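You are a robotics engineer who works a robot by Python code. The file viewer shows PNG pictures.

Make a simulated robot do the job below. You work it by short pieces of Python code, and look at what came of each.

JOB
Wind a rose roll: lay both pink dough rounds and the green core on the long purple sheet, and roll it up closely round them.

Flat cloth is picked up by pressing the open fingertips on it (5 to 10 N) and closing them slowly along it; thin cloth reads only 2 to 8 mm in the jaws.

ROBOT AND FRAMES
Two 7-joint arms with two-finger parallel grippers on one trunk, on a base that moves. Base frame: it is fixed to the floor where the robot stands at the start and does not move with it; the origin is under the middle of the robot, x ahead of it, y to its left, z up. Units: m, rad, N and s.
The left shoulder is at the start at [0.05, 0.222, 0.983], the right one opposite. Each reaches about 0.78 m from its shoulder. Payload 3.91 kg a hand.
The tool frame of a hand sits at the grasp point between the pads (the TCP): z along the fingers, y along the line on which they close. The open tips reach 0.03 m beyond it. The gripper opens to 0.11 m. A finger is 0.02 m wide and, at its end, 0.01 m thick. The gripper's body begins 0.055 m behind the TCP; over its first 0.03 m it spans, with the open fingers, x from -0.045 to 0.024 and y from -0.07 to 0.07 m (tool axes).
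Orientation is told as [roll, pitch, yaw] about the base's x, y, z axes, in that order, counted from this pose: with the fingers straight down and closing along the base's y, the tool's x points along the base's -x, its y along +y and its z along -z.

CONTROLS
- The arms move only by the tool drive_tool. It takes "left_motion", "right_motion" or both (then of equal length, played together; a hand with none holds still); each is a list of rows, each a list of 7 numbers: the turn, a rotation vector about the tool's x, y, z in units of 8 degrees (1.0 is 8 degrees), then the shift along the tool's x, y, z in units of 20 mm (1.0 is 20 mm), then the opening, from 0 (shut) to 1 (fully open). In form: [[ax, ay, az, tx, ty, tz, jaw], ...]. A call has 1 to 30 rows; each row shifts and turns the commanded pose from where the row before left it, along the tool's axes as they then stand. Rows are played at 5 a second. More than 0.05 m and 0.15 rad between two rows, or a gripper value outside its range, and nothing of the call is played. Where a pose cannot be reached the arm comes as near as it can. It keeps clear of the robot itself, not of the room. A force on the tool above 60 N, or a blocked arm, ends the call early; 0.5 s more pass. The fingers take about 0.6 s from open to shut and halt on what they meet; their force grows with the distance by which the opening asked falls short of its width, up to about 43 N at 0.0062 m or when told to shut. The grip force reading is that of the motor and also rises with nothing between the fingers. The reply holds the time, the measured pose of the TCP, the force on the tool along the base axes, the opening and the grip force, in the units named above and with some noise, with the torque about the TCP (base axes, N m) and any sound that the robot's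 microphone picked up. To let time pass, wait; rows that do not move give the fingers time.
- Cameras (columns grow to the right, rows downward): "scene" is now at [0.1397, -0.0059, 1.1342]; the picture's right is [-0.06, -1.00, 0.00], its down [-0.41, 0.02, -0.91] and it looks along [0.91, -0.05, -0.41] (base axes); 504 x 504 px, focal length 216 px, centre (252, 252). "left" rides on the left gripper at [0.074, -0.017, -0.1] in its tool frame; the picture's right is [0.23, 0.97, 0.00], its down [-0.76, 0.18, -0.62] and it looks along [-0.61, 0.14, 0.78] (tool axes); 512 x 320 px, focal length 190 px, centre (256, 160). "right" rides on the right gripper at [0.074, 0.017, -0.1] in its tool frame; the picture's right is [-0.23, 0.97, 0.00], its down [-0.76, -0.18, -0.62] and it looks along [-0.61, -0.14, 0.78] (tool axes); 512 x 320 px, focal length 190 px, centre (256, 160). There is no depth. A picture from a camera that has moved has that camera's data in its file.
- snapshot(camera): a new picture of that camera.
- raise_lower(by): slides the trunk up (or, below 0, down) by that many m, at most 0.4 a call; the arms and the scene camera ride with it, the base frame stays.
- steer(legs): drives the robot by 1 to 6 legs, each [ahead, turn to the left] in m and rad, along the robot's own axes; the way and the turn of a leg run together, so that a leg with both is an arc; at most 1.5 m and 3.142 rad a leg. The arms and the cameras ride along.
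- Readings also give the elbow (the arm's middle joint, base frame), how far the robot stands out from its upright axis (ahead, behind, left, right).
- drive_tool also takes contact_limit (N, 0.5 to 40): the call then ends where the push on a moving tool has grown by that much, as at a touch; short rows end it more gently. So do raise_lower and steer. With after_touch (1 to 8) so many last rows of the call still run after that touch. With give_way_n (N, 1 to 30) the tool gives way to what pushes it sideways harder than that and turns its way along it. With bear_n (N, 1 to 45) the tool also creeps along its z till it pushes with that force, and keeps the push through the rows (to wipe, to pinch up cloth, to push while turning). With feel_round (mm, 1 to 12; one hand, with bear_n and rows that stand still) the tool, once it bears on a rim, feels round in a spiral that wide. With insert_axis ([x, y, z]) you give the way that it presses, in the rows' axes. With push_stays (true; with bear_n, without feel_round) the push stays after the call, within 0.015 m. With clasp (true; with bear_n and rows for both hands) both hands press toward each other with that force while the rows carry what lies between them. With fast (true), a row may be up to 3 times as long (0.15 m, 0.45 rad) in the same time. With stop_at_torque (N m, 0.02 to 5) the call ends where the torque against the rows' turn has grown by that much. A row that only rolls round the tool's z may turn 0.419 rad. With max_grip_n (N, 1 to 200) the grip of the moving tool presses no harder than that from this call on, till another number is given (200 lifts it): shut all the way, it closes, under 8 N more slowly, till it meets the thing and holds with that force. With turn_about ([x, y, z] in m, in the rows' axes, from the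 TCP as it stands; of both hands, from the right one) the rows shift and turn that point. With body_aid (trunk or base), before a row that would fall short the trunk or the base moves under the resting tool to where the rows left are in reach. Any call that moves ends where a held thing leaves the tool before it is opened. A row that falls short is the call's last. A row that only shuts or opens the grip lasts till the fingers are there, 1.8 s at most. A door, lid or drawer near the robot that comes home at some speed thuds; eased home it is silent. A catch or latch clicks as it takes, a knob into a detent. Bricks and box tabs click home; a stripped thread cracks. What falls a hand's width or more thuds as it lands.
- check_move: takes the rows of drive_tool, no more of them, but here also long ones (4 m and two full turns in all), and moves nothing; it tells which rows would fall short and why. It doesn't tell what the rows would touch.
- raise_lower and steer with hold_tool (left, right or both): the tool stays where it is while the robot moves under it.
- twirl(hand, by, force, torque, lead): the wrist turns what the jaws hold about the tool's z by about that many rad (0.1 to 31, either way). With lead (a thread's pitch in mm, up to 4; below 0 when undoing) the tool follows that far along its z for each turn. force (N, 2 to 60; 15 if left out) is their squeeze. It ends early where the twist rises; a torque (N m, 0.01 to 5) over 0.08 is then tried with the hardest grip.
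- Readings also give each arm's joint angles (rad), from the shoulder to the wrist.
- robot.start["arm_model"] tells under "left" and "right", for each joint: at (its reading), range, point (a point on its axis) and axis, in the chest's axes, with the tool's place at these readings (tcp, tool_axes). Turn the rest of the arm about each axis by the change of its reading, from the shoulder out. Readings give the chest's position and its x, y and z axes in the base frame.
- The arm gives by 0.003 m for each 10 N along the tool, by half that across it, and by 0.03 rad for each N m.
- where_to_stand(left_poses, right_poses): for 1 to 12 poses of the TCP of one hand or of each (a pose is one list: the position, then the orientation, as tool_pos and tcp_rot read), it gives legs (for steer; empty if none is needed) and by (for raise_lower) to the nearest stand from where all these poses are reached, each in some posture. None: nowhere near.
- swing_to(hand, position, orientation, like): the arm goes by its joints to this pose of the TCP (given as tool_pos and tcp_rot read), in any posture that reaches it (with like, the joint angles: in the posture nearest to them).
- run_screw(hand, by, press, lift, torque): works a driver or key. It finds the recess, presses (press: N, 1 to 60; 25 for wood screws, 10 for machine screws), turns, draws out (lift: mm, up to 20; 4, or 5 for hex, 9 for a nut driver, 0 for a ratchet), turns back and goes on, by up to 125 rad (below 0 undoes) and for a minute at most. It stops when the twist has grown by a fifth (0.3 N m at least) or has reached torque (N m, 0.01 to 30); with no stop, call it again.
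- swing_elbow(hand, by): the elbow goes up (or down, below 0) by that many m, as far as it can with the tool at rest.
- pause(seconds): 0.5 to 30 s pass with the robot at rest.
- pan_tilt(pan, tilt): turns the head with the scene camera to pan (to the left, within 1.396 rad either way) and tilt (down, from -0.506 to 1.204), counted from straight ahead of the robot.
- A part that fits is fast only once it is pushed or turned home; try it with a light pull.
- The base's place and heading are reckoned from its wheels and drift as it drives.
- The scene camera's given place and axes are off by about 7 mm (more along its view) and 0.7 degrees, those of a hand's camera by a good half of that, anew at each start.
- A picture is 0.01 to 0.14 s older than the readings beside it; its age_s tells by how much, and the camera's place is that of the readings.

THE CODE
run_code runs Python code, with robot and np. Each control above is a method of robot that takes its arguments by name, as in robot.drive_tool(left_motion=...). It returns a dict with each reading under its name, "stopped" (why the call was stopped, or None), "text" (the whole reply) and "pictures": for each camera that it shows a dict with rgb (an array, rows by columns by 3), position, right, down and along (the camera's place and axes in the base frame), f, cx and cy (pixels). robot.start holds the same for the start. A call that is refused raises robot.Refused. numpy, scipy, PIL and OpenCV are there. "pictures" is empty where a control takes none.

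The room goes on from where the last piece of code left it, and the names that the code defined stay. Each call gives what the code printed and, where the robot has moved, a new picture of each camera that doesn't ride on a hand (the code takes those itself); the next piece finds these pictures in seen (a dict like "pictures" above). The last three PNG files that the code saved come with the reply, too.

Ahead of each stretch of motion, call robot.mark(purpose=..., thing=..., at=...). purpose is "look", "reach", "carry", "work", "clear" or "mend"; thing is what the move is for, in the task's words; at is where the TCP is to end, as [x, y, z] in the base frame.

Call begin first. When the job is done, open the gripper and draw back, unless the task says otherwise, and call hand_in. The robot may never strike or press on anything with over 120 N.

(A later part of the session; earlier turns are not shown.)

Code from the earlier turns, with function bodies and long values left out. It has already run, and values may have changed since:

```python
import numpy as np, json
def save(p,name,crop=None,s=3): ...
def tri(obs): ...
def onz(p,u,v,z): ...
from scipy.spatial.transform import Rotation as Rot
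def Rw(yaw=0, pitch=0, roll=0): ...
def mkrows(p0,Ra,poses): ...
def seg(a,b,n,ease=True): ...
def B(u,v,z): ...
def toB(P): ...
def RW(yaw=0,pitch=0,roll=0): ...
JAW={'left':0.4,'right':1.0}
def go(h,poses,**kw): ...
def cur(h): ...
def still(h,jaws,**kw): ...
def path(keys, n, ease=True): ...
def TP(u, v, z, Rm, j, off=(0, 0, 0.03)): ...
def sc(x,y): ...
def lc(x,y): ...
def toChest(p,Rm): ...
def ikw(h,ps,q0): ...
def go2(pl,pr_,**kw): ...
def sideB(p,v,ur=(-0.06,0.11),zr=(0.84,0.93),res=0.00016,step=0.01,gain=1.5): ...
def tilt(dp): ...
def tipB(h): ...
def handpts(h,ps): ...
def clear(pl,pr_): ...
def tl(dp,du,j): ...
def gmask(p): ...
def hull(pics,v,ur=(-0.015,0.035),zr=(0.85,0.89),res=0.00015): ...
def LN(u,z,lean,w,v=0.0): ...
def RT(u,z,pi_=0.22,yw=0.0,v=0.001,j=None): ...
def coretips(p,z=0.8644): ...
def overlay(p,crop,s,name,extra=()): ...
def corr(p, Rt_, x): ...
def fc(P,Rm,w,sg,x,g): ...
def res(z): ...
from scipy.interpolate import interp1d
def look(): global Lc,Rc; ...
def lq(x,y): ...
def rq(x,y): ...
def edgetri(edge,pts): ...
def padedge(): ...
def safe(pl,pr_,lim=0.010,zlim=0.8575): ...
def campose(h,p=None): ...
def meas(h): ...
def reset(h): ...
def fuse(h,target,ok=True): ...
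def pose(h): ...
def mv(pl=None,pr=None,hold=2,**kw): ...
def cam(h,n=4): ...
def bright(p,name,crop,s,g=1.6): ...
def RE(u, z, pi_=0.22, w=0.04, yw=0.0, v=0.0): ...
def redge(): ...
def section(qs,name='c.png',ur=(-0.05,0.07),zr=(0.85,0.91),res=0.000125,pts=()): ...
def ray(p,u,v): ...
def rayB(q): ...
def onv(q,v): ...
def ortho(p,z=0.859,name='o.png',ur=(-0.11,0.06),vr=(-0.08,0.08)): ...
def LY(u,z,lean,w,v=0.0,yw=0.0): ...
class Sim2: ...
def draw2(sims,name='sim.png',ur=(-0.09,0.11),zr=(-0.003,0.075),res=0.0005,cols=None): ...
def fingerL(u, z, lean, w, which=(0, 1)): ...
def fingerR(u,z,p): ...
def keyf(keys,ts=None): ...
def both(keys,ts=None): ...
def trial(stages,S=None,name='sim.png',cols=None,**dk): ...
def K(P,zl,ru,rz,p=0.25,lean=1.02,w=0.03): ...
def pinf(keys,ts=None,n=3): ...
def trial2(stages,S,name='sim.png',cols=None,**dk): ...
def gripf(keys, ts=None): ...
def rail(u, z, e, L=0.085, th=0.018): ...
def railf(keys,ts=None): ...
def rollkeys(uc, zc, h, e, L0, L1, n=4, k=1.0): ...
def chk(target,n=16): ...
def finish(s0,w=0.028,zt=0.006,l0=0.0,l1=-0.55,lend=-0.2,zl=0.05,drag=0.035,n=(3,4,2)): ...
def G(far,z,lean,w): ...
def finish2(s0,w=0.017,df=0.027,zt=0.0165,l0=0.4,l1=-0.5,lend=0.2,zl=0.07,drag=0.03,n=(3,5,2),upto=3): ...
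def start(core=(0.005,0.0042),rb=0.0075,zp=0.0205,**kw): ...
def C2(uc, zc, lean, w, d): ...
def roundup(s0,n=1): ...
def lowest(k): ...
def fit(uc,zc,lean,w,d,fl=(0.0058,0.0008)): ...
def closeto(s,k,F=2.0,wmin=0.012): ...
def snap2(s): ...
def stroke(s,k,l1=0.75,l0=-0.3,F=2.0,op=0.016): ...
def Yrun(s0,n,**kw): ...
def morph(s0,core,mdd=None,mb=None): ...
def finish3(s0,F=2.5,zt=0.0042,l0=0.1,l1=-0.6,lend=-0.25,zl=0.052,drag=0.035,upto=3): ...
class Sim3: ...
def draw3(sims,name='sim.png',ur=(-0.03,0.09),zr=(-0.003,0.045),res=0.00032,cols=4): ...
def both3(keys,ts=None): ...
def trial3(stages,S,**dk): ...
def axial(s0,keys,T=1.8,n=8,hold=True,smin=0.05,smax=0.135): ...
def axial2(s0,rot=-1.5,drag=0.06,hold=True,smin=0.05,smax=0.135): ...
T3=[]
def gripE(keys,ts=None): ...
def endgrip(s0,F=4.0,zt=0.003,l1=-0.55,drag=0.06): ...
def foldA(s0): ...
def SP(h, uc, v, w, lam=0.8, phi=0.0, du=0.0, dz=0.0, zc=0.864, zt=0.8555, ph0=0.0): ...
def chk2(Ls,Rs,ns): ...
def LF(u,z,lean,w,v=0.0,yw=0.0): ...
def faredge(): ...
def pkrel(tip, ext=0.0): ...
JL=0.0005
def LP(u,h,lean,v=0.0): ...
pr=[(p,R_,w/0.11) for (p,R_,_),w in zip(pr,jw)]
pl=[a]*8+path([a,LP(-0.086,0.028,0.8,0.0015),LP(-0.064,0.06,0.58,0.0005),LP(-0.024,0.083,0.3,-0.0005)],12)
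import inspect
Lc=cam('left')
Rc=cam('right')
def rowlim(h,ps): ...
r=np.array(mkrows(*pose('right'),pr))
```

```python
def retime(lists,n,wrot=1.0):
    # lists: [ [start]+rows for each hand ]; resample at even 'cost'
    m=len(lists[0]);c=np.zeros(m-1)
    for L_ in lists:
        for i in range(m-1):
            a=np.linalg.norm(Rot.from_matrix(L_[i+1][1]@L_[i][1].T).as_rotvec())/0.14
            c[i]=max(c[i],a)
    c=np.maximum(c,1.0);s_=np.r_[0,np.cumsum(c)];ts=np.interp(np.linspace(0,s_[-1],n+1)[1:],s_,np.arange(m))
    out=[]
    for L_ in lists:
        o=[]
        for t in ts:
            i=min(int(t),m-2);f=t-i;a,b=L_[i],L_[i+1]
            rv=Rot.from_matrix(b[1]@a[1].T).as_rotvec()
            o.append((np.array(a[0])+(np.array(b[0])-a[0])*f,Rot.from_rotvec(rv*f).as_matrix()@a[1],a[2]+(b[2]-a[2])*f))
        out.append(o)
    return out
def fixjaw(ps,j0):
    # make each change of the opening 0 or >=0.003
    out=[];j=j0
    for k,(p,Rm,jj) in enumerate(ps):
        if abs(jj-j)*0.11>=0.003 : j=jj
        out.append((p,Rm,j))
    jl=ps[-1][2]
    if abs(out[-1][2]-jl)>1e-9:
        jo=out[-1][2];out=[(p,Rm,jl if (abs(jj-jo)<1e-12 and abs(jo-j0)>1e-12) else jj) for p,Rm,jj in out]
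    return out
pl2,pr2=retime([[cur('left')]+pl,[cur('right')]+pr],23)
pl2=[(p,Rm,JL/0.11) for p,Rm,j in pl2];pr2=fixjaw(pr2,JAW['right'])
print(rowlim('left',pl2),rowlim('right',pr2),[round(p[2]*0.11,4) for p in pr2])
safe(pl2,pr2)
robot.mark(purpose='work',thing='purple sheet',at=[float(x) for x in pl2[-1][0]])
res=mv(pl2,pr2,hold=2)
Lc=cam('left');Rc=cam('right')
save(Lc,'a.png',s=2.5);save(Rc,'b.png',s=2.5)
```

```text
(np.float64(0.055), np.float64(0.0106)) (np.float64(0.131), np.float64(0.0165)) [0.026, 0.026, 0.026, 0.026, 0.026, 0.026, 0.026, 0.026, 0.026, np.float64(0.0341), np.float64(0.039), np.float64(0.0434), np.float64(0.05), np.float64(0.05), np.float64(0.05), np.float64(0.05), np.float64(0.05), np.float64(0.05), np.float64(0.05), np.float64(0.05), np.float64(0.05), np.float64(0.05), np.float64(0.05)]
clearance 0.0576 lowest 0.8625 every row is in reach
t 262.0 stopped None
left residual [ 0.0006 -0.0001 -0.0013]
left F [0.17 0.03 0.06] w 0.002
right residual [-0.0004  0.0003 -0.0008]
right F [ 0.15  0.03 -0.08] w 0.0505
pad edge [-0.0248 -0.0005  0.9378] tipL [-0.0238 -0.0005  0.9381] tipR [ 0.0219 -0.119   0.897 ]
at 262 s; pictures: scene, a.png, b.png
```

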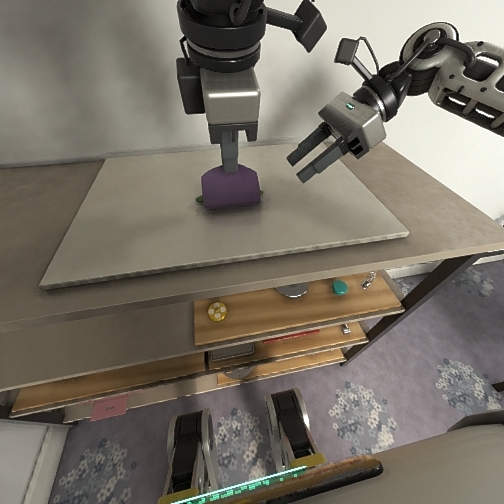

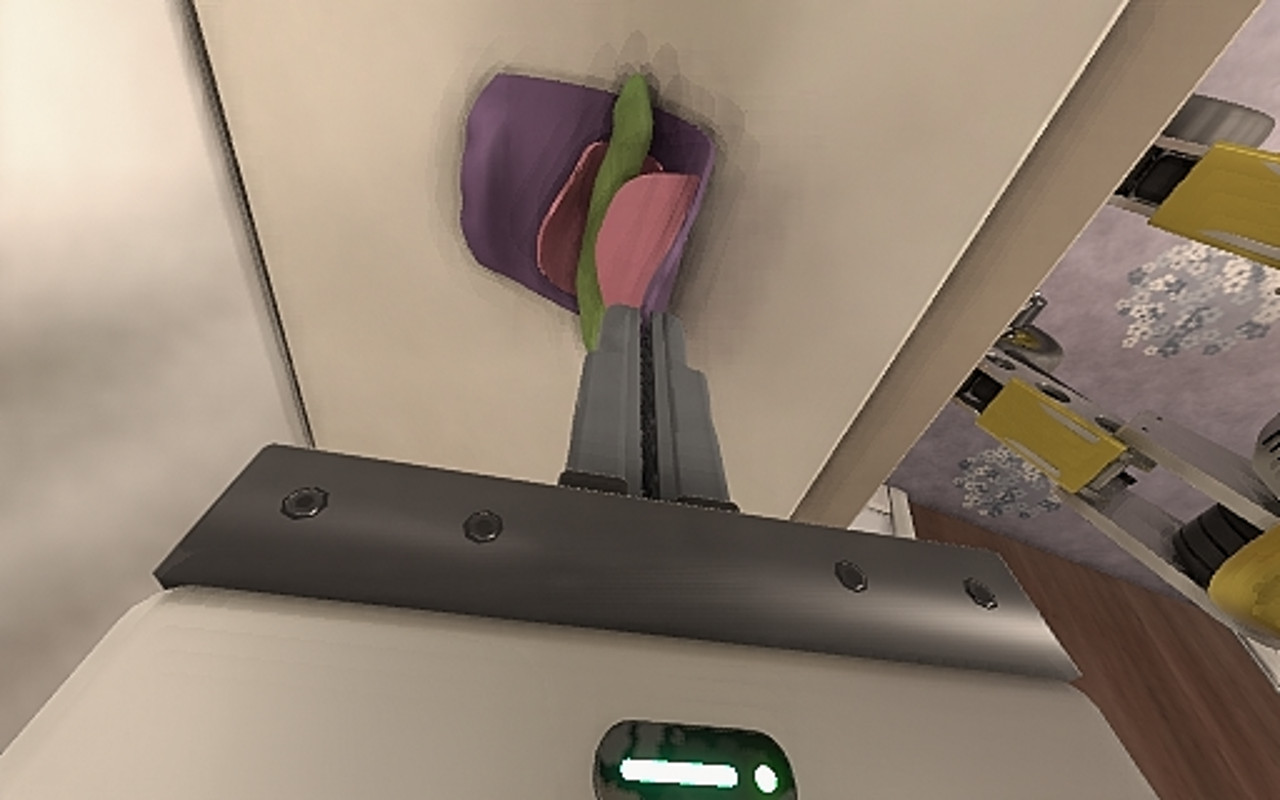

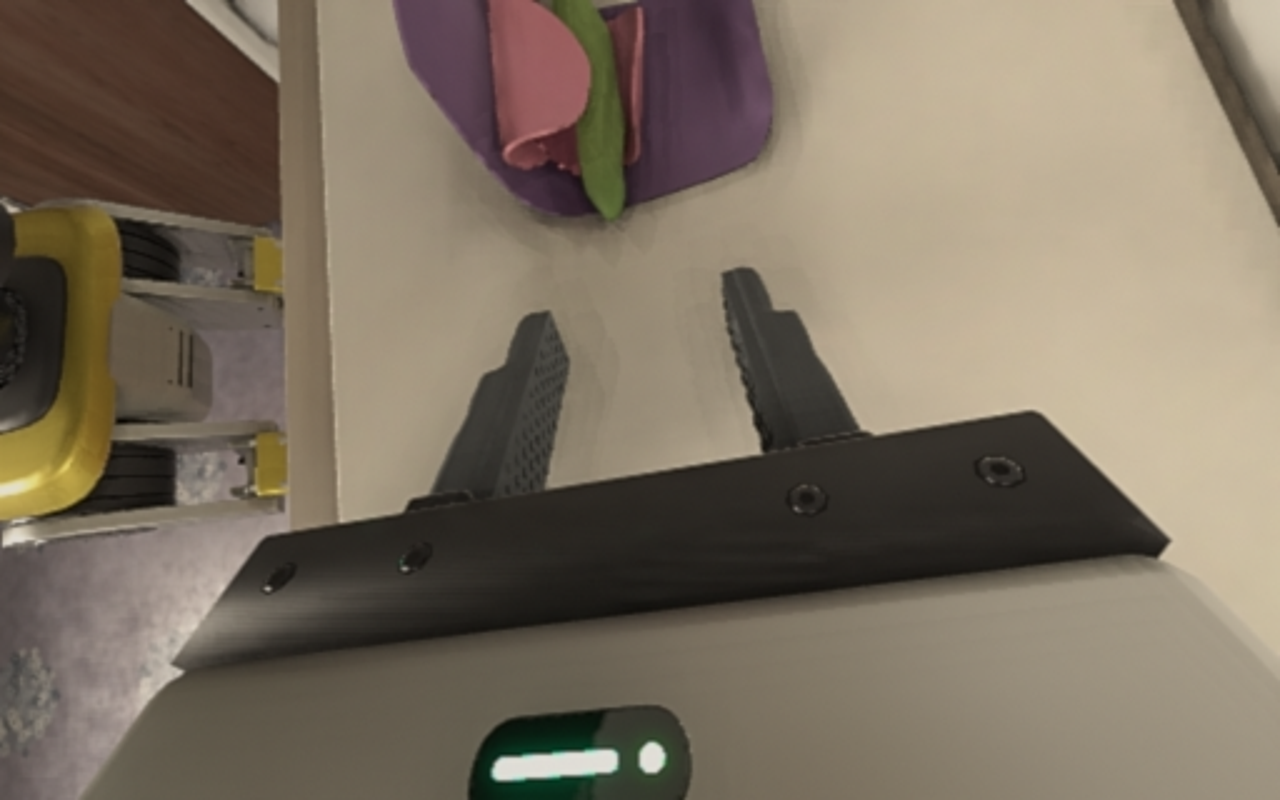

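```python
bright(Lc,'a.png',(170,15,310,155),7,1.3)
bright(Rc,'b.png',(140,0,330,110),6,1.4)
ortho(Lc,0.857,'c.png',ur=(-0.06,0.11),vr=(-0.08,0.08))
```

```text
at 262 s; pictures: a.png, b.png, c.png
```

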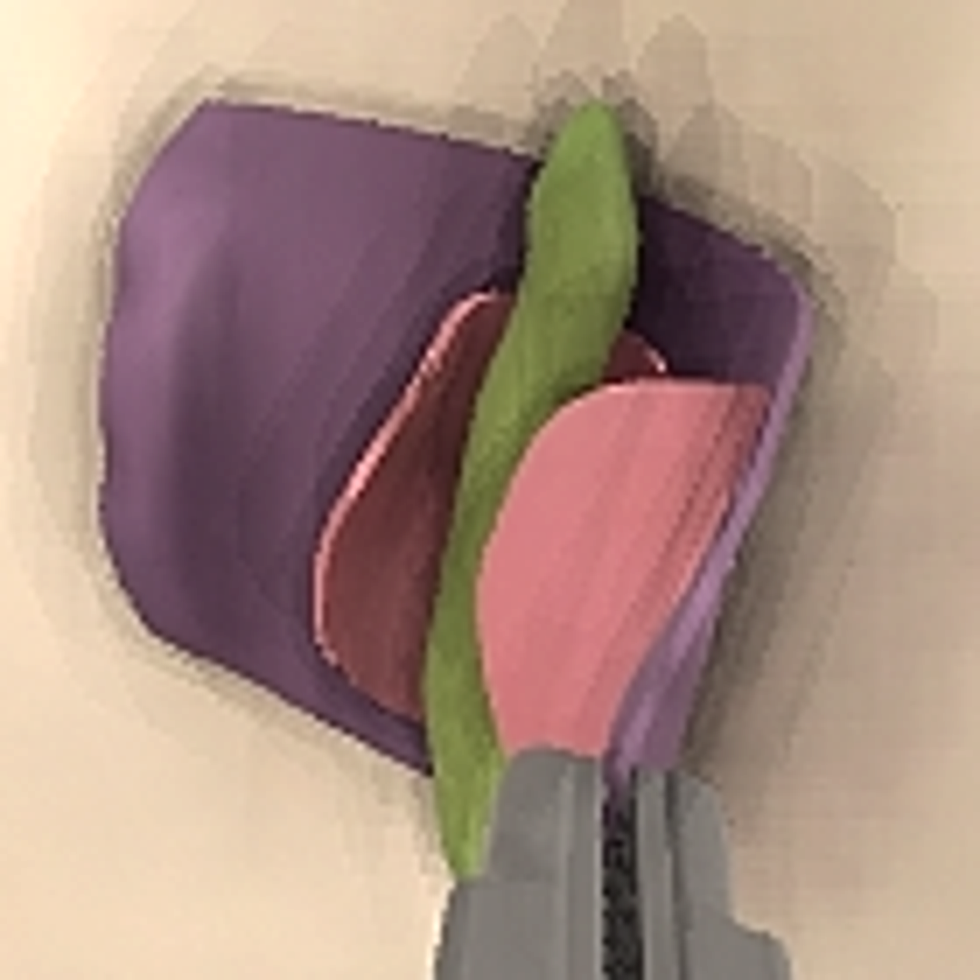

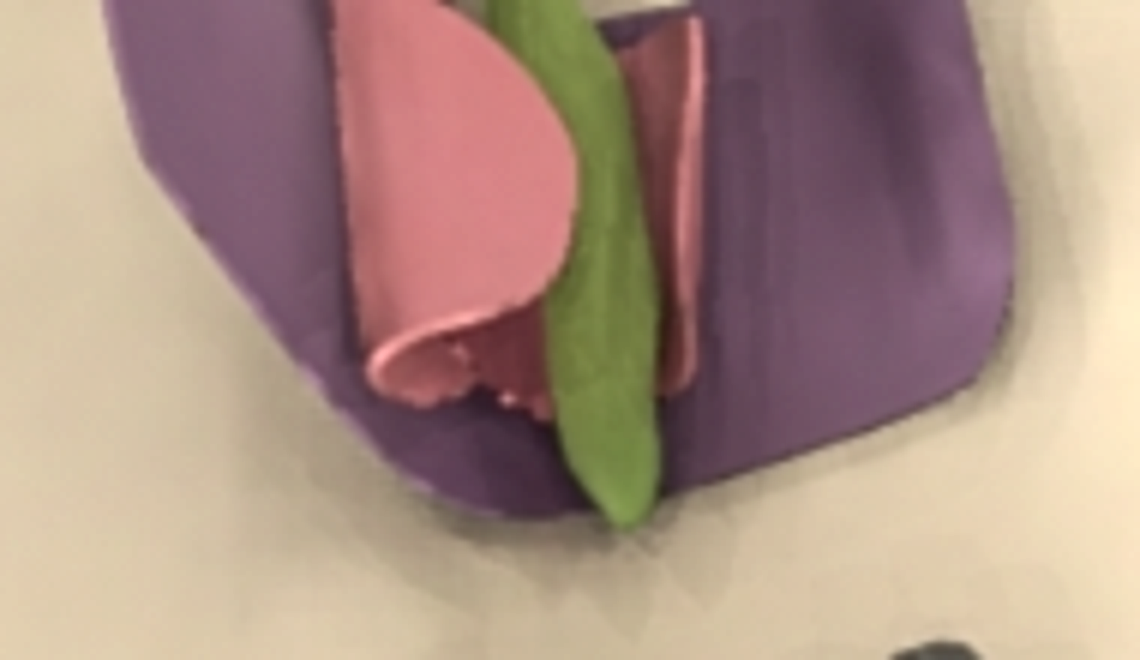

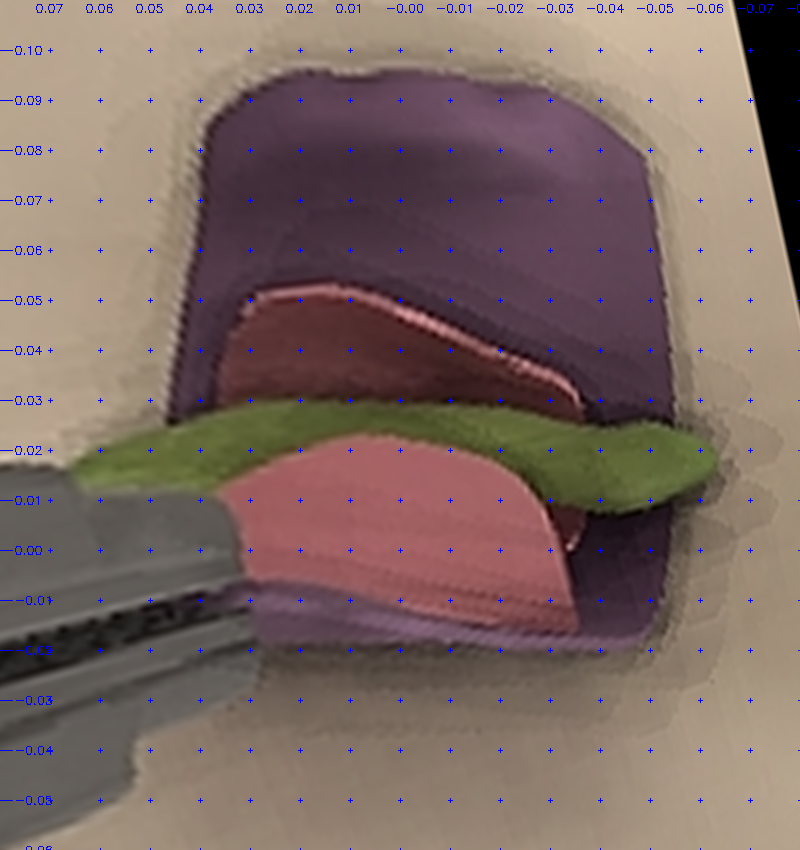

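```python
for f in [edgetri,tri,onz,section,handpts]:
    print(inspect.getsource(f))
ortho(Rc,0.857,'c.png',ur=(-0.06,0.11),vr=(-0.08,0.08))
print(toB(Lc['position']),toB(Rc['position']))
```

```text
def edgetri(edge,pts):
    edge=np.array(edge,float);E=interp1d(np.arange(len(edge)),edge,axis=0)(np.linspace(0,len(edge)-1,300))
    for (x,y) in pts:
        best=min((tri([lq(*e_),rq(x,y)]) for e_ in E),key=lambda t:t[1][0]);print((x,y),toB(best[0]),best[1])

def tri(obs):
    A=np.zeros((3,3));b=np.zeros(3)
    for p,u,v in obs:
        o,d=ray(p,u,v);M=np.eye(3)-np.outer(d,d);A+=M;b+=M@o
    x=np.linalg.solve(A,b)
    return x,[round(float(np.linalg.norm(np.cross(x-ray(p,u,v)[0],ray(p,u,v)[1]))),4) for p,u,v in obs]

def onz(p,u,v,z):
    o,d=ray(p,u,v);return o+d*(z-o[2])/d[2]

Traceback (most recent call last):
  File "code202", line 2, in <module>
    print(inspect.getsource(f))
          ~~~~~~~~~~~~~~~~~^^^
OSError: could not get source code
at 262 s; pictures: none, as the robot has not moved
```

```python
ortho(Rc,0.857,'c.png',ur=(-0.06,0.11),vr=(-0.08,0.08))
print(toB(Lc['position']),toB(Rc['position']))
# edges in enlarged pictures: left crop (170,15) s7 ; right crop (140,0) s6
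LE=[(170+x/7,15+y/7) for x,y in [(530,158),(380,120),(205,100),(165,140),(125,210),(108,300),(102,400),(100,500),(115,580),(150,635),(290,710),(430,775)]]
LE=np.array(LE);E=interp1d(np.arange(len(LE)),LE,axis=0)(np.linspace(0,len(LE)-1,500))
def crossings(E,x,y):
    d=np.array([tri([(Lc,*e_),(Rc,x,y)])[1][0] for e_ in E]);out=[]
    for i in range(len(d)):
        if d[i]<0.0006 and d[i]<=d[max(0,i-8):i+9].min():
            P=toB(tri([(Lc,*E[i]),(Rc,x,y)])[0])
            if not out or np.linalg.norm(out[-1]-P)>0.003: out.append(P)
    return [o.round(4) for o in out]
for x,y in [(680,492),(800,455),(900,420),(975,378),(1003,330),(1013,270),(1010,200),(990,110),(968,5)]:
    print((x,y),crossings(E,140+x/6,y/6))
```

```text
[-0.0467 -0.0769  1.0714] [ 0.0393 -0.1699  1.0366]
(680, 492) []
(800, 455) [array([ 0.0447, -0.054 ,  0.8597])]
(900, 420) [array([ 0.0621, -0.0516,  0.8588])]
(975, 378) [array([ 0.0747, -0.0497,  0.862 ])]
(1003, 330) [array([ 0.0804, -0.0437,  0.8639]), array([0.2122, 0.3609, 0.3097])]
(1013, 270) [array([ 0.0831, -0.0363,  0.8674]), array([0.1721, 0.2342, 0.5248])]
(1010, 200) [array([ 0.0844, -0.0266,  0.8707]), array([0.1414, 0.1547, 0.661 ])]
(990, 110) [array([ 0.0835, -0.0134,  0.8747]), array([0.1139, 0.0936, 0.7642])]
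(968, 5) [array([0.0841, 0.0066, 0.8749]), array([0.0959, 0.053 , 0.8326])]
at 262 s; pictures: c.png
```

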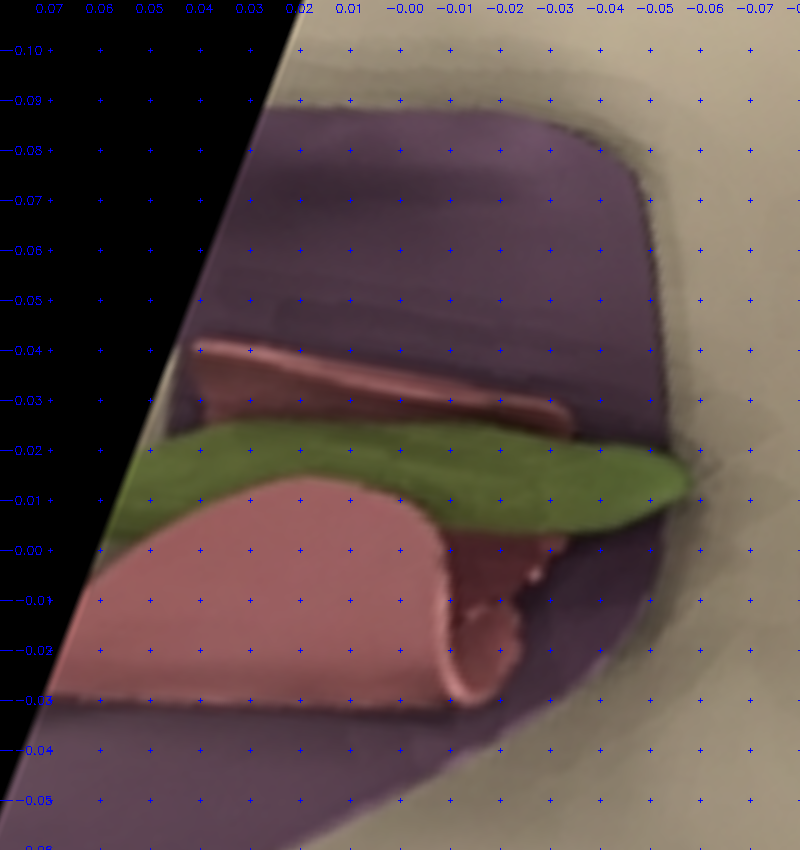

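```python
def Eof(pts):
    LE=np.array([(170+x/7,15+y/7) for x,y in pts]);return interp1d(np.arange(len(LE)),LE,axis=0)(np.linspace(0,len(LE)-1,400))
EA=Eof([(510,293),(480,295),(455,315),(400,400),(345,495),(318,560),(320,640),(360,690),(420,720)])
print('A rim')
for x,y in [(675,390),(690,370),(692,300),(694,200),(700,110),(700,25)]:
    print((x,y),crossings(EA,140+x/6,y/6))
EB=Eof([(765,388),(700,382),(620,385),(570,405),(530,455),(500,520),(478,600),(485,680),(505,745)])
print('B rim')
for x,y in [(372,372),(400,345),(470,320),(530,295),(565,245),(577,180),(555,105),(500,45),(450,8)]:
    print((x,y),crossings(EB,140+x/6,y/6))
ET=Eof([(640,195),(700,215),(770,255),(805,290),(808,330),(780,420),(740,500),(690,600),(640,700),(610,760)])
print('tail edge')
for x,y in [(580,515),(500,515),(440,490),(380,450),(310,375),(230,260),(150,165),(125,100),(105,5)]:
    print((x,y),crossings(ET,140+x/6,y/6))
EC=Eof([(590,105),(545,160),(525,230),(520,300),(480,400),(460,500),(435,620),(425,720),(440,830),(460,880)])
print('core far edge')
for x,y in [(630,525),(658,480),(660,400),(655,300),(640,190),(620,70)]:
    print((x,y),crossings(EC,140+x/6,y/6))
```

```text
A rim
(675, 390) [array([ 0.0258, -0.0374,  0.8616])]
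(690, 370) [array([ 0.0291, -0.036 ,  0.8637])]
(692, 300) [array([ 0.0318, -0.029 ,  0.8709])]
(694, 200) [array([ 0.0353, -0.0172,  0.8778])]
(700, 110) [array([ 0.0389, -0.005 ,  0.8815]), array([0.0389, 0.0507, 0.8293])]
(700, 25) [array([0.0415, 0.0147, 0.8781]), array([0.0416, 0.0234, 0.8706])]
B rim
(372, 372) [array([-0.0178, -0.0412,  0.8884])]
(400, 345) [array([-0.0119, -0.0403,  0.8911])]
(470, 320) [array([-0.0014, -0.0364,  0.8878])]
(530, 295) [array([ 0.0072, -0.0293,  0.8815])]
(565, 245) [array([ 0.0132, -0.0175,  0.8766])]
(577, 180) [array([ 0.0165, -0.003 ,  0.8736])]
(555, 105) [array([0.0146, 0.014 , 0.8725]), array([0.0139, 0.0231, 0.865 ])]
(500, 45) [array([0.0094, 0.0101, 0.8881]), array([0.0089, 0.0139, 0.8851]), array([0.0083, 0.0178, 0.882 ]), array([0.0078, 0.0215, 0.879 ]), array([0.0074, 0.0242, 0.8769])]
(450, 8) [array([0.0053, 0.0048, 0.9002]), array([0.0047, 0.0082, 0.8976]), array([0.0041, 0.0117, 0.895 ]), array([0.0035, 0.0154, 0.8922])]
tail edge
(580, 515) [array([ 0.0056, -0.0546,  0.8592]), array([-0.0081, -0.0079,  0.7874])]
(500, 515) [array([-0.0075, -0.0538,  0.8636]), array([-0.0158, -0.033 ,  0.8327])]
(440, 490) [array([-0.0138, -0.0543,  0.8749]), array([-0.0192, -0.0425,  0.8585])]
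(380, 450) [array([-0.0178, -0.0552,  0.889 ]), array([-0.0219, -0.047 ,  0.8785])]
(310, 375) [array([-0.0176, -0.0589,  0.9111]), array([-0.0242, -0.0462,  0.8968])]
(230, 260) [array([-0.015 , -0.0625,  0.9345]), array([-0.0258, -0.0412,  0.9142])]
(150, 165) [array([-0.0149, -0.064 ,  0.9486]), array([-0.027 , -0.0406,  0.9291])]
(125, 100) [array([-0.0267, -0.0362,  0.9337])]
(105, 5) [array([-0.0255, -0.0281,  0.9381])]
core far edge
(630, 525) [array([ 0.0156, -0.0639,  0.8681])]
(658, 480) [array([ 0.0209, -0.0567,  0.8666])]
(660, 400) [array([ 0.023 , -0.0389,  0.8621])]
(655, 300) [array([ 0.0254, -0.022 ,  0.865 ])]
(640, 190) [array([ 0.0261, -0.0002,  0.8653])]
(620, 70) [array([0.0262, 0.0268, 0.864 ])]
at 262 s; pictures: none, as the robot has not moved
```

```python
import linecache
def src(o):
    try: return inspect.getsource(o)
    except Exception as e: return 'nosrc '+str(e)
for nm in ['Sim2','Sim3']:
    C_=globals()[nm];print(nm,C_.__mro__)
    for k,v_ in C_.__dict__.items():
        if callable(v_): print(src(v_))
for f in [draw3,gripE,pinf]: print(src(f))
print(type(T3), T3.keys() if isinstance(T3,dict) else len(T3))
```

```text
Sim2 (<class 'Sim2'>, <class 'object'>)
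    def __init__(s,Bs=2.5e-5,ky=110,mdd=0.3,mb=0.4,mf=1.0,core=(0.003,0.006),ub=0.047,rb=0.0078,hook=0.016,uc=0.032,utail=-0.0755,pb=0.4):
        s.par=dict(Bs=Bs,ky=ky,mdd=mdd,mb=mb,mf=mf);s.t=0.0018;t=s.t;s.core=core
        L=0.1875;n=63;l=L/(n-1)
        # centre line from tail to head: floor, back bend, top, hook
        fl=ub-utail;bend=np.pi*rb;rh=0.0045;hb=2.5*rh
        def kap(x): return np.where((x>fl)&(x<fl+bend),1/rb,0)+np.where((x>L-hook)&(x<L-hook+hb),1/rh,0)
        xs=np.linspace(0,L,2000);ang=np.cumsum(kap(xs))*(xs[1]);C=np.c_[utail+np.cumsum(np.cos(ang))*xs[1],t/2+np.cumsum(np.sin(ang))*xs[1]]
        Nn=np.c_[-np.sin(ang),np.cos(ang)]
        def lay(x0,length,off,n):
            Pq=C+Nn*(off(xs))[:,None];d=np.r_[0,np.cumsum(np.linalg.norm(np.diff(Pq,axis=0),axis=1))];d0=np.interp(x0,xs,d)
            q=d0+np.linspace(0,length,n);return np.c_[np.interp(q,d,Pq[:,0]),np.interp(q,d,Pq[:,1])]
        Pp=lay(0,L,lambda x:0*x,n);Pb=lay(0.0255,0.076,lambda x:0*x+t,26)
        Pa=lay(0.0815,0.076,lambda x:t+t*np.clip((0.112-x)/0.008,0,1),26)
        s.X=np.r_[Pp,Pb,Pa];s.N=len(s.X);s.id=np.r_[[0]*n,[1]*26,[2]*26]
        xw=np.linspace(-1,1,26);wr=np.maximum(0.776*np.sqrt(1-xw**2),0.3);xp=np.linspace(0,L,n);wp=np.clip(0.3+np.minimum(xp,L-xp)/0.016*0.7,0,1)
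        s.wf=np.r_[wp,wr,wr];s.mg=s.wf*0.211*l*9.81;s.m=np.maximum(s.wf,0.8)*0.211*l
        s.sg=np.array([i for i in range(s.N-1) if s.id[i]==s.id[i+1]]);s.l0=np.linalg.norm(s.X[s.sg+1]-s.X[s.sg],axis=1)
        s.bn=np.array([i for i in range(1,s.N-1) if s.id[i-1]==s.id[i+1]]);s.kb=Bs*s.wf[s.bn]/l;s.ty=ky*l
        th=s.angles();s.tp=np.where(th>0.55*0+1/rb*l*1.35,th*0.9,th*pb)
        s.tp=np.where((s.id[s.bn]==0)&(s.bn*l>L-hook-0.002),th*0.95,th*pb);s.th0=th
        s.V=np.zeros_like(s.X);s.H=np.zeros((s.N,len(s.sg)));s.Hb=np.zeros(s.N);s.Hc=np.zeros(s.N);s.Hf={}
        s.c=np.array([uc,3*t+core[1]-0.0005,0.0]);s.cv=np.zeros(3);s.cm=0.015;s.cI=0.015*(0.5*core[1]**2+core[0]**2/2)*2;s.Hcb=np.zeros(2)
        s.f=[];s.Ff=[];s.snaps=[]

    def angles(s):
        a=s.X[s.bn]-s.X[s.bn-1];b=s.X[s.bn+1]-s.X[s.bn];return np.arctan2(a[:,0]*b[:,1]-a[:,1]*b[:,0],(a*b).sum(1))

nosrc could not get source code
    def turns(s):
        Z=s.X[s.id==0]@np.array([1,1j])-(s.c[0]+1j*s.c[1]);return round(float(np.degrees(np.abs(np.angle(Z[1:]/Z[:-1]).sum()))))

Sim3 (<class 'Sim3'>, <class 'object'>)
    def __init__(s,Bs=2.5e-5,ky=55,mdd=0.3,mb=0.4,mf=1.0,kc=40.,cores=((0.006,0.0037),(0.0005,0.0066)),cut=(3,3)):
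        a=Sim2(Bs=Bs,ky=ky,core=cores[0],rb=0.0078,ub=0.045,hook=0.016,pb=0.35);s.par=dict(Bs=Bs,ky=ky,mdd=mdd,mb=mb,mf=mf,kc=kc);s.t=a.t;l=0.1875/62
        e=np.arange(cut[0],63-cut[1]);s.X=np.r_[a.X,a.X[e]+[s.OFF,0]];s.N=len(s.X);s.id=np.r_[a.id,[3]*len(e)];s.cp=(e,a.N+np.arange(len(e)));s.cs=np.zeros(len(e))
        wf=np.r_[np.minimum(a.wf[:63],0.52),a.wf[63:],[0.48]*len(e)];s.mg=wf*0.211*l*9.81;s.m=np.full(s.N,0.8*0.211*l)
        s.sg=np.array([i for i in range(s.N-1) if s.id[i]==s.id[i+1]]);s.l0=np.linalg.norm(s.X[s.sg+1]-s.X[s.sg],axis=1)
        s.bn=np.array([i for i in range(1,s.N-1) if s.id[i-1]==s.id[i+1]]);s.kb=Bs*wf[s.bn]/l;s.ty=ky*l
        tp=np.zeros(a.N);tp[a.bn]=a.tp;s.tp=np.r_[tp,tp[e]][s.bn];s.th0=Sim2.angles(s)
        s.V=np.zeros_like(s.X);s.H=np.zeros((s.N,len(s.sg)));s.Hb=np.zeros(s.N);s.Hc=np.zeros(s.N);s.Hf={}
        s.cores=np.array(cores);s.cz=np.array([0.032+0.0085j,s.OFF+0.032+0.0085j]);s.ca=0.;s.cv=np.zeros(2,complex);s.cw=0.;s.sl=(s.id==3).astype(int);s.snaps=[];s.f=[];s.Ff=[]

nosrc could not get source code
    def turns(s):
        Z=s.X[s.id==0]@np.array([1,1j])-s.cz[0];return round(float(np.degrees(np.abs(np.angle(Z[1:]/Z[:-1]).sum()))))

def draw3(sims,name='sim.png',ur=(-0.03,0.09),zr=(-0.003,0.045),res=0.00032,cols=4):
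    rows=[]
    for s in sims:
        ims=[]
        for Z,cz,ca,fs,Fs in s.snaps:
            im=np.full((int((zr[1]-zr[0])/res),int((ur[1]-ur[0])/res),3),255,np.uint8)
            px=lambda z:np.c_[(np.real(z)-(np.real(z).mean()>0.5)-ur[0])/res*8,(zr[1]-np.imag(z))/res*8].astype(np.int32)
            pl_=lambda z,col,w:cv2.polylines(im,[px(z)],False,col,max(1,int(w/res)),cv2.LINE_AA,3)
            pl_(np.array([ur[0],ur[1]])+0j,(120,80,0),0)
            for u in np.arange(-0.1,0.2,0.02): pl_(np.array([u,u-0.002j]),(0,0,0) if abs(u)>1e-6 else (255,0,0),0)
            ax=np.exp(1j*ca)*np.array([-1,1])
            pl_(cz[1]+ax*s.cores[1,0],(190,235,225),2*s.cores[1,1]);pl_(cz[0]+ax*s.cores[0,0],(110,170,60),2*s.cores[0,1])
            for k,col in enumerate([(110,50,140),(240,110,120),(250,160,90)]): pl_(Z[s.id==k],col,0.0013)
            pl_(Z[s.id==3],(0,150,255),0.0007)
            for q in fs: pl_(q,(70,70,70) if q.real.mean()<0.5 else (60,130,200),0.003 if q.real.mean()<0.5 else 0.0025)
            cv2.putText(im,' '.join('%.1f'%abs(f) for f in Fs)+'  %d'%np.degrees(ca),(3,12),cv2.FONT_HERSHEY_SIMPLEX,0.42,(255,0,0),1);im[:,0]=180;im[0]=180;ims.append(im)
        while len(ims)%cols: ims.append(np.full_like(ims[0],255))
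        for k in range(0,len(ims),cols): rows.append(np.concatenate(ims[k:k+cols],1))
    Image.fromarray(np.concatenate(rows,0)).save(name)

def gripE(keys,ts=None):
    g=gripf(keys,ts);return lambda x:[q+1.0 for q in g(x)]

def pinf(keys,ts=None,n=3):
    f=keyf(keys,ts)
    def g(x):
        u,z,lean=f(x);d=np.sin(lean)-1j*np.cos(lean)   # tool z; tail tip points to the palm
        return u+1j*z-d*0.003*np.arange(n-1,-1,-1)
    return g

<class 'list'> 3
at 262 s; pictures: none, as the robot has not moved
```

```python
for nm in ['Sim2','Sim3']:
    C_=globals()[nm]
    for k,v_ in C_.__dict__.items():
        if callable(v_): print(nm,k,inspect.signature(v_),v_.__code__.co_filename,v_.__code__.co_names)
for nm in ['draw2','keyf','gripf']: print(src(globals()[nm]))
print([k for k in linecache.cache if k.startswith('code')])
import shutil,os
print(shutil.which('gcc'),shutil.which('cc'),os.cpu_count())
try:
    import numba;print('numba')
except Exception as e: print(e)
```

```text
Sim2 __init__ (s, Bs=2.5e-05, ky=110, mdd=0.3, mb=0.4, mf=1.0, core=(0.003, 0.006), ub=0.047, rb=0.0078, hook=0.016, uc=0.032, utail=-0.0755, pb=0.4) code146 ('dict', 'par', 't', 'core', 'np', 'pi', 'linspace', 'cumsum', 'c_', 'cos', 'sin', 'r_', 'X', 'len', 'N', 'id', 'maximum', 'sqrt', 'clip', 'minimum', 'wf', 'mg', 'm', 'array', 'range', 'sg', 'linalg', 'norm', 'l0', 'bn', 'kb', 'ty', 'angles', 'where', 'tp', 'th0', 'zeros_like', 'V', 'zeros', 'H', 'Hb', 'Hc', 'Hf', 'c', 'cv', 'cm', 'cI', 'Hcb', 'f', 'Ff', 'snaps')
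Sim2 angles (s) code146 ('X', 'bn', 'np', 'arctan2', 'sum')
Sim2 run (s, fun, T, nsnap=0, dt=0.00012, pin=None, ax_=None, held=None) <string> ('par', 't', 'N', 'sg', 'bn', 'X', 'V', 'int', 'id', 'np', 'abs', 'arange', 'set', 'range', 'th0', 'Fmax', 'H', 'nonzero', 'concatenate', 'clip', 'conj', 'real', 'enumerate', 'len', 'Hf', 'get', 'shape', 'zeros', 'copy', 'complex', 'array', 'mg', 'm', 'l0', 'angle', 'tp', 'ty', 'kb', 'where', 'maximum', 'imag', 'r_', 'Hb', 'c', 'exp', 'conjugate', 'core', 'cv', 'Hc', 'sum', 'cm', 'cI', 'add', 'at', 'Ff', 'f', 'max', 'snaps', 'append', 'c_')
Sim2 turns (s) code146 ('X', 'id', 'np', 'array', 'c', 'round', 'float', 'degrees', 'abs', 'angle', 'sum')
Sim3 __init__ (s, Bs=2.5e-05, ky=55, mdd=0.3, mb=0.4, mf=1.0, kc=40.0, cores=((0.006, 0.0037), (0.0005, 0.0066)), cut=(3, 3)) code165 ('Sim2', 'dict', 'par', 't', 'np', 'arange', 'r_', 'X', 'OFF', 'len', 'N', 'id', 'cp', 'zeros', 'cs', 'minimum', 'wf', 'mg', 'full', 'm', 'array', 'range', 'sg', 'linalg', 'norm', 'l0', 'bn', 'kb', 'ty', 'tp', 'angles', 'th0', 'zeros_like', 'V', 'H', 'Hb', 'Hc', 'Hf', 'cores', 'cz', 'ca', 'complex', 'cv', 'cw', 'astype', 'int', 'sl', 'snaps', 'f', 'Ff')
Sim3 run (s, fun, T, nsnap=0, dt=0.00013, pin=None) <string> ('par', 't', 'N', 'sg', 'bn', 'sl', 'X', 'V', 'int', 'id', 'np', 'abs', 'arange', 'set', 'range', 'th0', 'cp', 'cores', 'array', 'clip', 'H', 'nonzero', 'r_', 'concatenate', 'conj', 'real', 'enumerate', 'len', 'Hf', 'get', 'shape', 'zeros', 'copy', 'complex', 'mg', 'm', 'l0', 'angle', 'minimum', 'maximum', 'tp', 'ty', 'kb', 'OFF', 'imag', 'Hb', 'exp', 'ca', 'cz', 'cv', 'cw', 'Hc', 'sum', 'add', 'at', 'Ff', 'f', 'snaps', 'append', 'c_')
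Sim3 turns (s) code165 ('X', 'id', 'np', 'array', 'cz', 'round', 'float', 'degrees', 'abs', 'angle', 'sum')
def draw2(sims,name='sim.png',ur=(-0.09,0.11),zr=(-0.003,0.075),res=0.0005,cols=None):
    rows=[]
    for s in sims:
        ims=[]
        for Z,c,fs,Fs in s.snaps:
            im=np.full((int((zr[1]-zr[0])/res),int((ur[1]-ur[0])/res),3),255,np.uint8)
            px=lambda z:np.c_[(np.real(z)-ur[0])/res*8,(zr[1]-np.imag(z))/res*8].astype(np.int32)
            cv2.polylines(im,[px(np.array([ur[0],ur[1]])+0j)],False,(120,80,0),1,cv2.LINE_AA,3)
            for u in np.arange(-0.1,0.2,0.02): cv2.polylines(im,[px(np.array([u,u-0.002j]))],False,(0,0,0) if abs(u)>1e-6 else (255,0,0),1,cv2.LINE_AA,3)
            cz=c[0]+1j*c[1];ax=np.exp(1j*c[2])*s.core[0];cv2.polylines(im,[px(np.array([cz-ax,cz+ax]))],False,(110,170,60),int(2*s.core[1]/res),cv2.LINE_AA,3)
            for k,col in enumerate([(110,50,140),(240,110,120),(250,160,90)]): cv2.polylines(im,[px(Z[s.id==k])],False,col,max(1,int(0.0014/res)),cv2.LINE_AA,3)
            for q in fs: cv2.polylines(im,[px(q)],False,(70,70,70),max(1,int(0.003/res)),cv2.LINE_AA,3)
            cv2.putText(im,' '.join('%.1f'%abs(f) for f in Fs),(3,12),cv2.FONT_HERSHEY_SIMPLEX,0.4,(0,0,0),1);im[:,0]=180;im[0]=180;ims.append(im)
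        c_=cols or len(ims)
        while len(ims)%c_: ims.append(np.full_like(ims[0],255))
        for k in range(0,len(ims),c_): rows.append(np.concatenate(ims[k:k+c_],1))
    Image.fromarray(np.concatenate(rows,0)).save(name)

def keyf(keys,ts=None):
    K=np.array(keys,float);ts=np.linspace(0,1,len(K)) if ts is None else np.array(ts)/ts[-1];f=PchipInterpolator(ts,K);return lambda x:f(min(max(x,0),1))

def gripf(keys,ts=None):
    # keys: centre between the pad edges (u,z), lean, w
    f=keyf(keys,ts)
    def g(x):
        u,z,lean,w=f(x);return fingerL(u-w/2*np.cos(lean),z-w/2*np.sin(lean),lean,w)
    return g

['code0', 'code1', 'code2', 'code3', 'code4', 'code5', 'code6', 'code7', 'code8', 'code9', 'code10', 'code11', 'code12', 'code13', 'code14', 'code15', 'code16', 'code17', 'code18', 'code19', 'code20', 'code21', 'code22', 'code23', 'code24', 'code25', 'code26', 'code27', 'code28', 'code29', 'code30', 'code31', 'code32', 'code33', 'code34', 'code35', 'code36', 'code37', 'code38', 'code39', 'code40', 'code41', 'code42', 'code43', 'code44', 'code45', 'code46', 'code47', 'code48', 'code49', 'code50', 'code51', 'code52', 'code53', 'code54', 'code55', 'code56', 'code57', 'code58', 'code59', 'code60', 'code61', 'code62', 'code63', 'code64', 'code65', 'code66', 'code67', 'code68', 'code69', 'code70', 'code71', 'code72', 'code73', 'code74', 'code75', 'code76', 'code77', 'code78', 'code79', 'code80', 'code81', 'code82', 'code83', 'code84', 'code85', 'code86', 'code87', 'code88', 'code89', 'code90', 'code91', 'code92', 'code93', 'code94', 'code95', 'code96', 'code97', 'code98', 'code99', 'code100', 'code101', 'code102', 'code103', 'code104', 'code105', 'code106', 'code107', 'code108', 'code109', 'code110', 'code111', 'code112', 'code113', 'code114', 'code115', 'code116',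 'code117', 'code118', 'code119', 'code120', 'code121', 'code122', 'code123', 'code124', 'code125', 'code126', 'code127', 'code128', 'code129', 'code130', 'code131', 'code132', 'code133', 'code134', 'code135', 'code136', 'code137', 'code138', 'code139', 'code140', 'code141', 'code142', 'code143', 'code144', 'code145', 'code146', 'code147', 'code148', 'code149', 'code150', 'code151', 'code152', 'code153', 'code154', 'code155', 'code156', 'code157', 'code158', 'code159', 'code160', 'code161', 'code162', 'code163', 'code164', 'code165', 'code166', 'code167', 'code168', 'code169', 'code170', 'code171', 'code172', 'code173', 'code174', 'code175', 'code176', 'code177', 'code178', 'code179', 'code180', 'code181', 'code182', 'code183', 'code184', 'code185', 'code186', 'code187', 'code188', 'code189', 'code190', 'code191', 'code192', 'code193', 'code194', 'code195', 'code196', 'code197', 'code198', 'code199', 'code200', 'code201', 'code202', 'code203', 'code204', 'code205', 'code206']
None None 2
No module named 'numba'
at 262 s; pictures: none, as the robot has not moved
```

```python
import time as _t,copy
from scipy.interpolate import CubicSpline
def curve(pts,n,L=None):
    P=np.array(pts,float);d=np.r_[0,np.cumsum(np.linalg.norm(np.diff(P,axis=0),axis=1))];Q=CubicSpline(d,P)(np.linspace(0,d[-1],600))
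    d=np.r_[0,np.cumsum(np.linalg.norm(np.diff(Q,axis=0),axis=1))];q=np.linspace(0,d[-1],n);return np.c_[np.interp(q,d,Q[:,0]),np.interp(q,d,Q[:,1])]
def mknow(Bs=2.5e-5,ky=55,mdd=0.3,mb=0.8,core=(0.005,0.0042),pbk=0.0):
    s=Sim2(Bs=Bs,ky=ky,mdd=mdd,mb=mb,core=core)
    Pp=curve([(-0.0258,0.0893),(-0.024,0.0835),(-0.0245,0.06),(-0.024,0.042),(-0.021,0.026),(-0.016,0.016),(-0.0075,0.007),(0.0056,0.0018),(0.018,0.001),(0.045,0.0025),(0.062,0.002),(0.072,0.004),(0.079,0.010),(0.084,0.0195)],63)
    Pb=curve([(0.006,0.0038),(-0.006,0.0086),(-0.0142,0.0172),(-0.0185,0.026),(-0.0175,0.033),(-0.012,0.036),(-0.002,0.033),(0.006,0.027),(0.012,0.022),(0.0155,0.019)],26)[::-1]
    Pa=curve([(-0.0135,0.0205),(-0.0045,0.0102),(0.006,0.0059),(0.016,0.0038),(0.026,0.005),(0.0325,0.012),(0.0365,0.021),(0.040,0.027)],26)
    s.X=np.r_[Pp,Pb,Pa];s.l0=np.linalg.norm(s.X[s.sg+1]-s.X[s.sg],axis=1);th=s.angles();s.th0=th
    b=s.bn;tp=np.zeros(len(b))
    hd=(s.id[b]==0)&(s.X[b,0]>0.062);tp[hd]=th[hd]*1.1
    hd=(s.id[b]==0)&(s.X[b,0]>0.028)&(s.X[b,0]<0.05);tp[hd]=pbk*0.003
    ha=(s.id[b]==2)&(s.X[b,0]>0.018);tp[ha]=th[ha]*1.05
    s.tp=tp;s.c=np.array([0.0165,0.0098,-0.15]);return s
PIN0=(-0.024,0.0835,0.3)
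def snap0(s): s.snaps.append((s.X@np.array([1,1j]),s.c.copy(),[],[]))
t0=_t.time();N0=[]
for kw in (dict(),dict(Bs=1.2e-5,pbk=15),dict(Bs=4e-5,ky=80,pbk=15)):
    s_=mknow(**kw);snap0(s_);s_.run(lambda x:[],0.6,2,pin=pinf([PIN0,PIN0]));N0.append(s_)
draw2(N0,ur=(-0.05,0.10),zr=(-0.003,0.095),res=0.0004);print(_t.time()-t0,N0[0].l0[:62].sum())
```

```text
10.644283056259155 0.18869538234464758
at 262 s; pictures: sim.png
```

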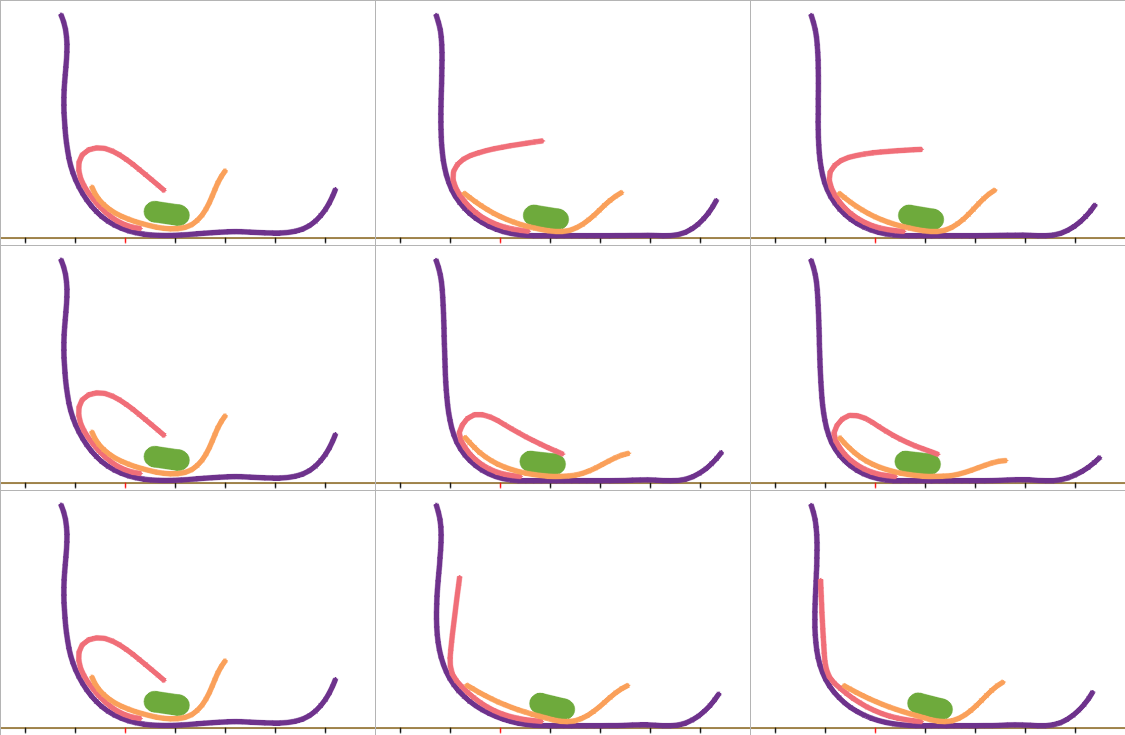

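```python
def mknow2(Bs=1.5e-5,ky=70,mdd=0.3,mb=0.8,pbk=10,**k):
    s=mknow(Bs=Bs,ky=ky,mdd=mdd,mb=mb,pbk=pbk,**k);b=s.bn
    s.tp[(s.id[b]==2)]*=1.45;s.tp[(s.id[b]==0)&(s.X[b,0]>0.062)]*=1.3
    s.run(lambda x:[],0.4,0,pin=pinf([PIN0,PIN0]));return s
def rodf(keys,ts=None,wu=0.02,wz=0.024):
    # keys: near-bottom corner (u,h), turn
    f=keyf(keys,ts)
    def g(x):
        u,z,a=f(x);r=0.0015
        return [u+1j*z+np.exp(1j*a)*np.array([r+1j*(wz-r),r+1j*r,wu-r+1j*r,wu-r+1j*(wz-r),r+1j*(wz-r)])]
    return g
N1=[mknow2(),mknow2(Bs=1.2e-5,mdd=0.6,ky=110)]
hold0=pinf([PIN0,PIN0])
scoop=[(0.088,0.001,0),(0.075,0.002,0),(0.062,0.012,0),(0.045,0.024,0),(0.028,0.028,0),(0.018,0.024,0)]
rodh=rodf([scoop[-1],scoop[-1]])
over1=[PIN0,(0.0,0.08,0.15),(0.025,0.072,0),(0.045,0.058,0)]
over2=[over1[-1],(0.062,0.046,0),(0.075,0.028,0),(0.082,0.016,0)]
Sa=trial2([(rodf(scoop),1.2,4,hold0),(rodh,0.6,2,pinf(over1)),(None,0.2,1,pinf([over1[-1]]*2)),(None,0.7,2,pinf(over2)),(None,0.4,1,None)],N1,cols=5,ur=(-0.04,0.11),zr=(-0.003,0.09),res=0.0005)
```

```text
turns [360, 376] time 41
at 262 s; pictures: sim.png
```

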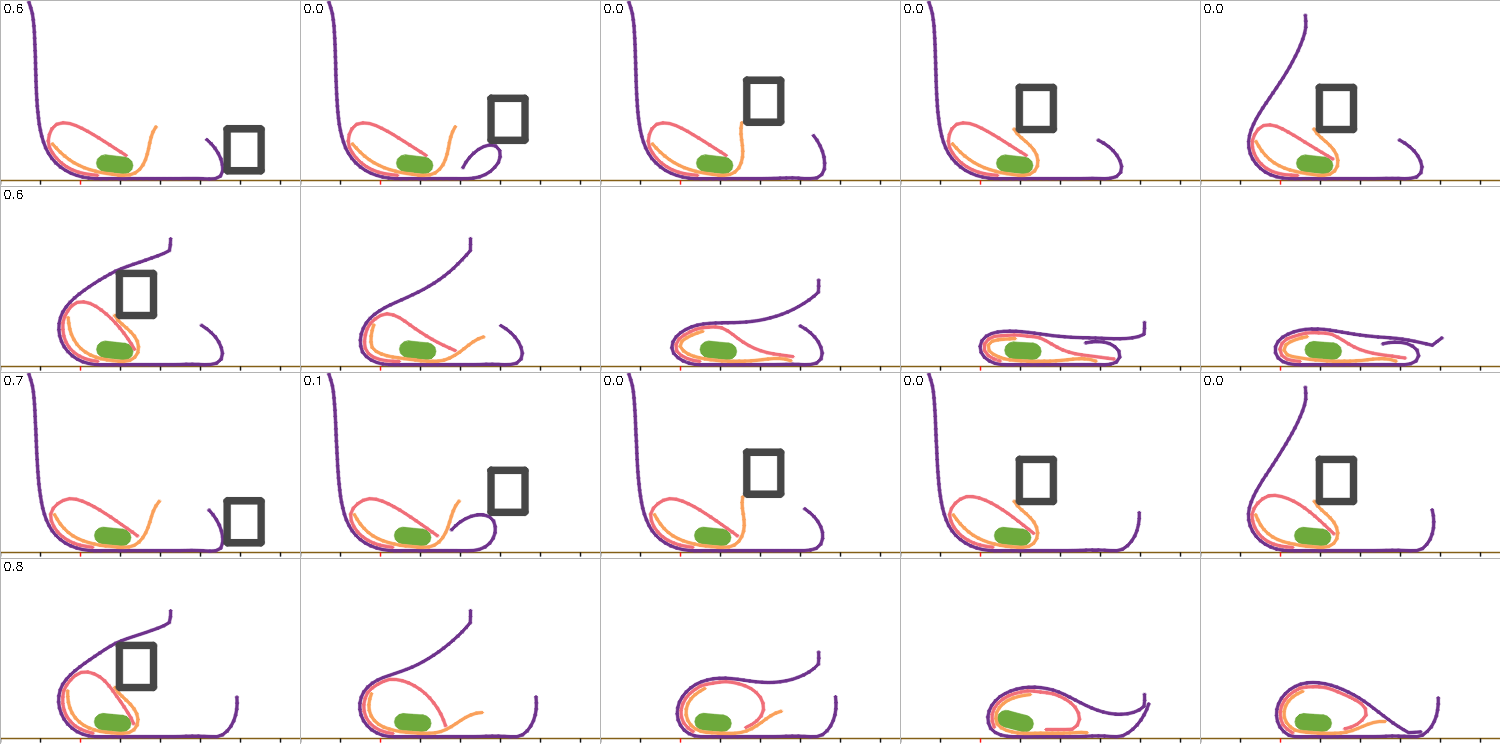

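```python
low=[PIN0,(-0.064,0.06,0.58),(-0.084,0.03,0.8)]
t0=_t.time();N2=[]
for s0 in N1:
    s=copy.deepcopy(s0);s.snaps=[];s.run(lambda x:[],1.0,4,pin=pinf(low));s.run(lambda x:[],0.5,1,pin=pinf([low[-1]]*2));N2.append(s)
draw2(N2,cols=5,ur=(-0.10,0.10),zr=(-0.003,0.09),res=0.00065);print(_t.time()-t0)
```

```text
16.554505109786987
at 262 s; pictures: sim.png
```

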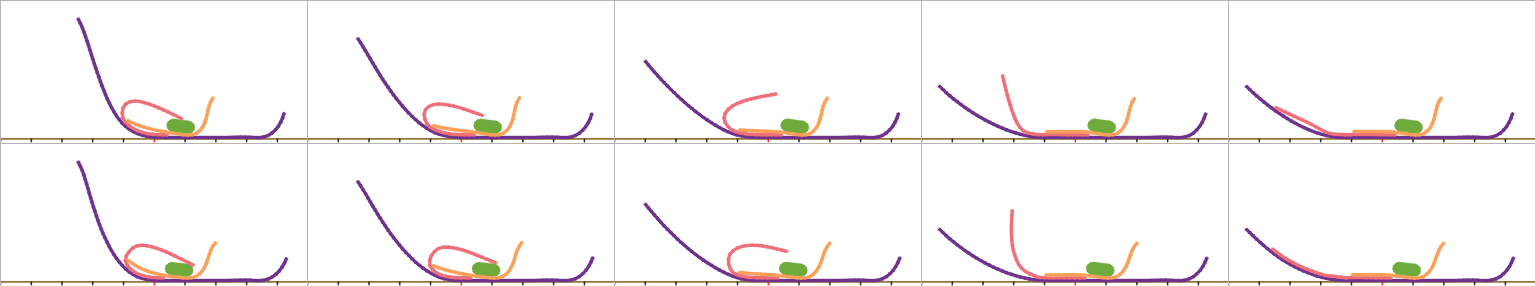

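```python
holdL=pinf([low[-1]]*2)
def farf(keys,ts=None):
    # keys: far pad's lower edge (u,h), lean, w
    f=keyf(keys,ts)
    def g(x):
        u,z,lean,w=f(x);return fingerL(u-w*np.cos(lean),z-w*np.sin(lean),lean,w)
    return g
sc1=[(0.085,0.004,-0.55,0.04),(0.072,0.005,-0.55,0.04),(0.062,0.016,-0.55,0.04),(0.048,0.026,-0.5,0.04),(0.032,0.028,-0.4,0.04),(0.02,0.025,-0.3,0.035),(0.016,0.019,-0.3,0.03)]
Sb=trial2([(farf(sc1),1.5,8,holdL),(None,0.6,2,holdL)],N2,cols=5,ur=(-0.03,0.11),zr=(-0.003,0.07),res=0.00047)
```

```text
turns [203, 202] time 31
at 262 s; pictures: sim.png
```

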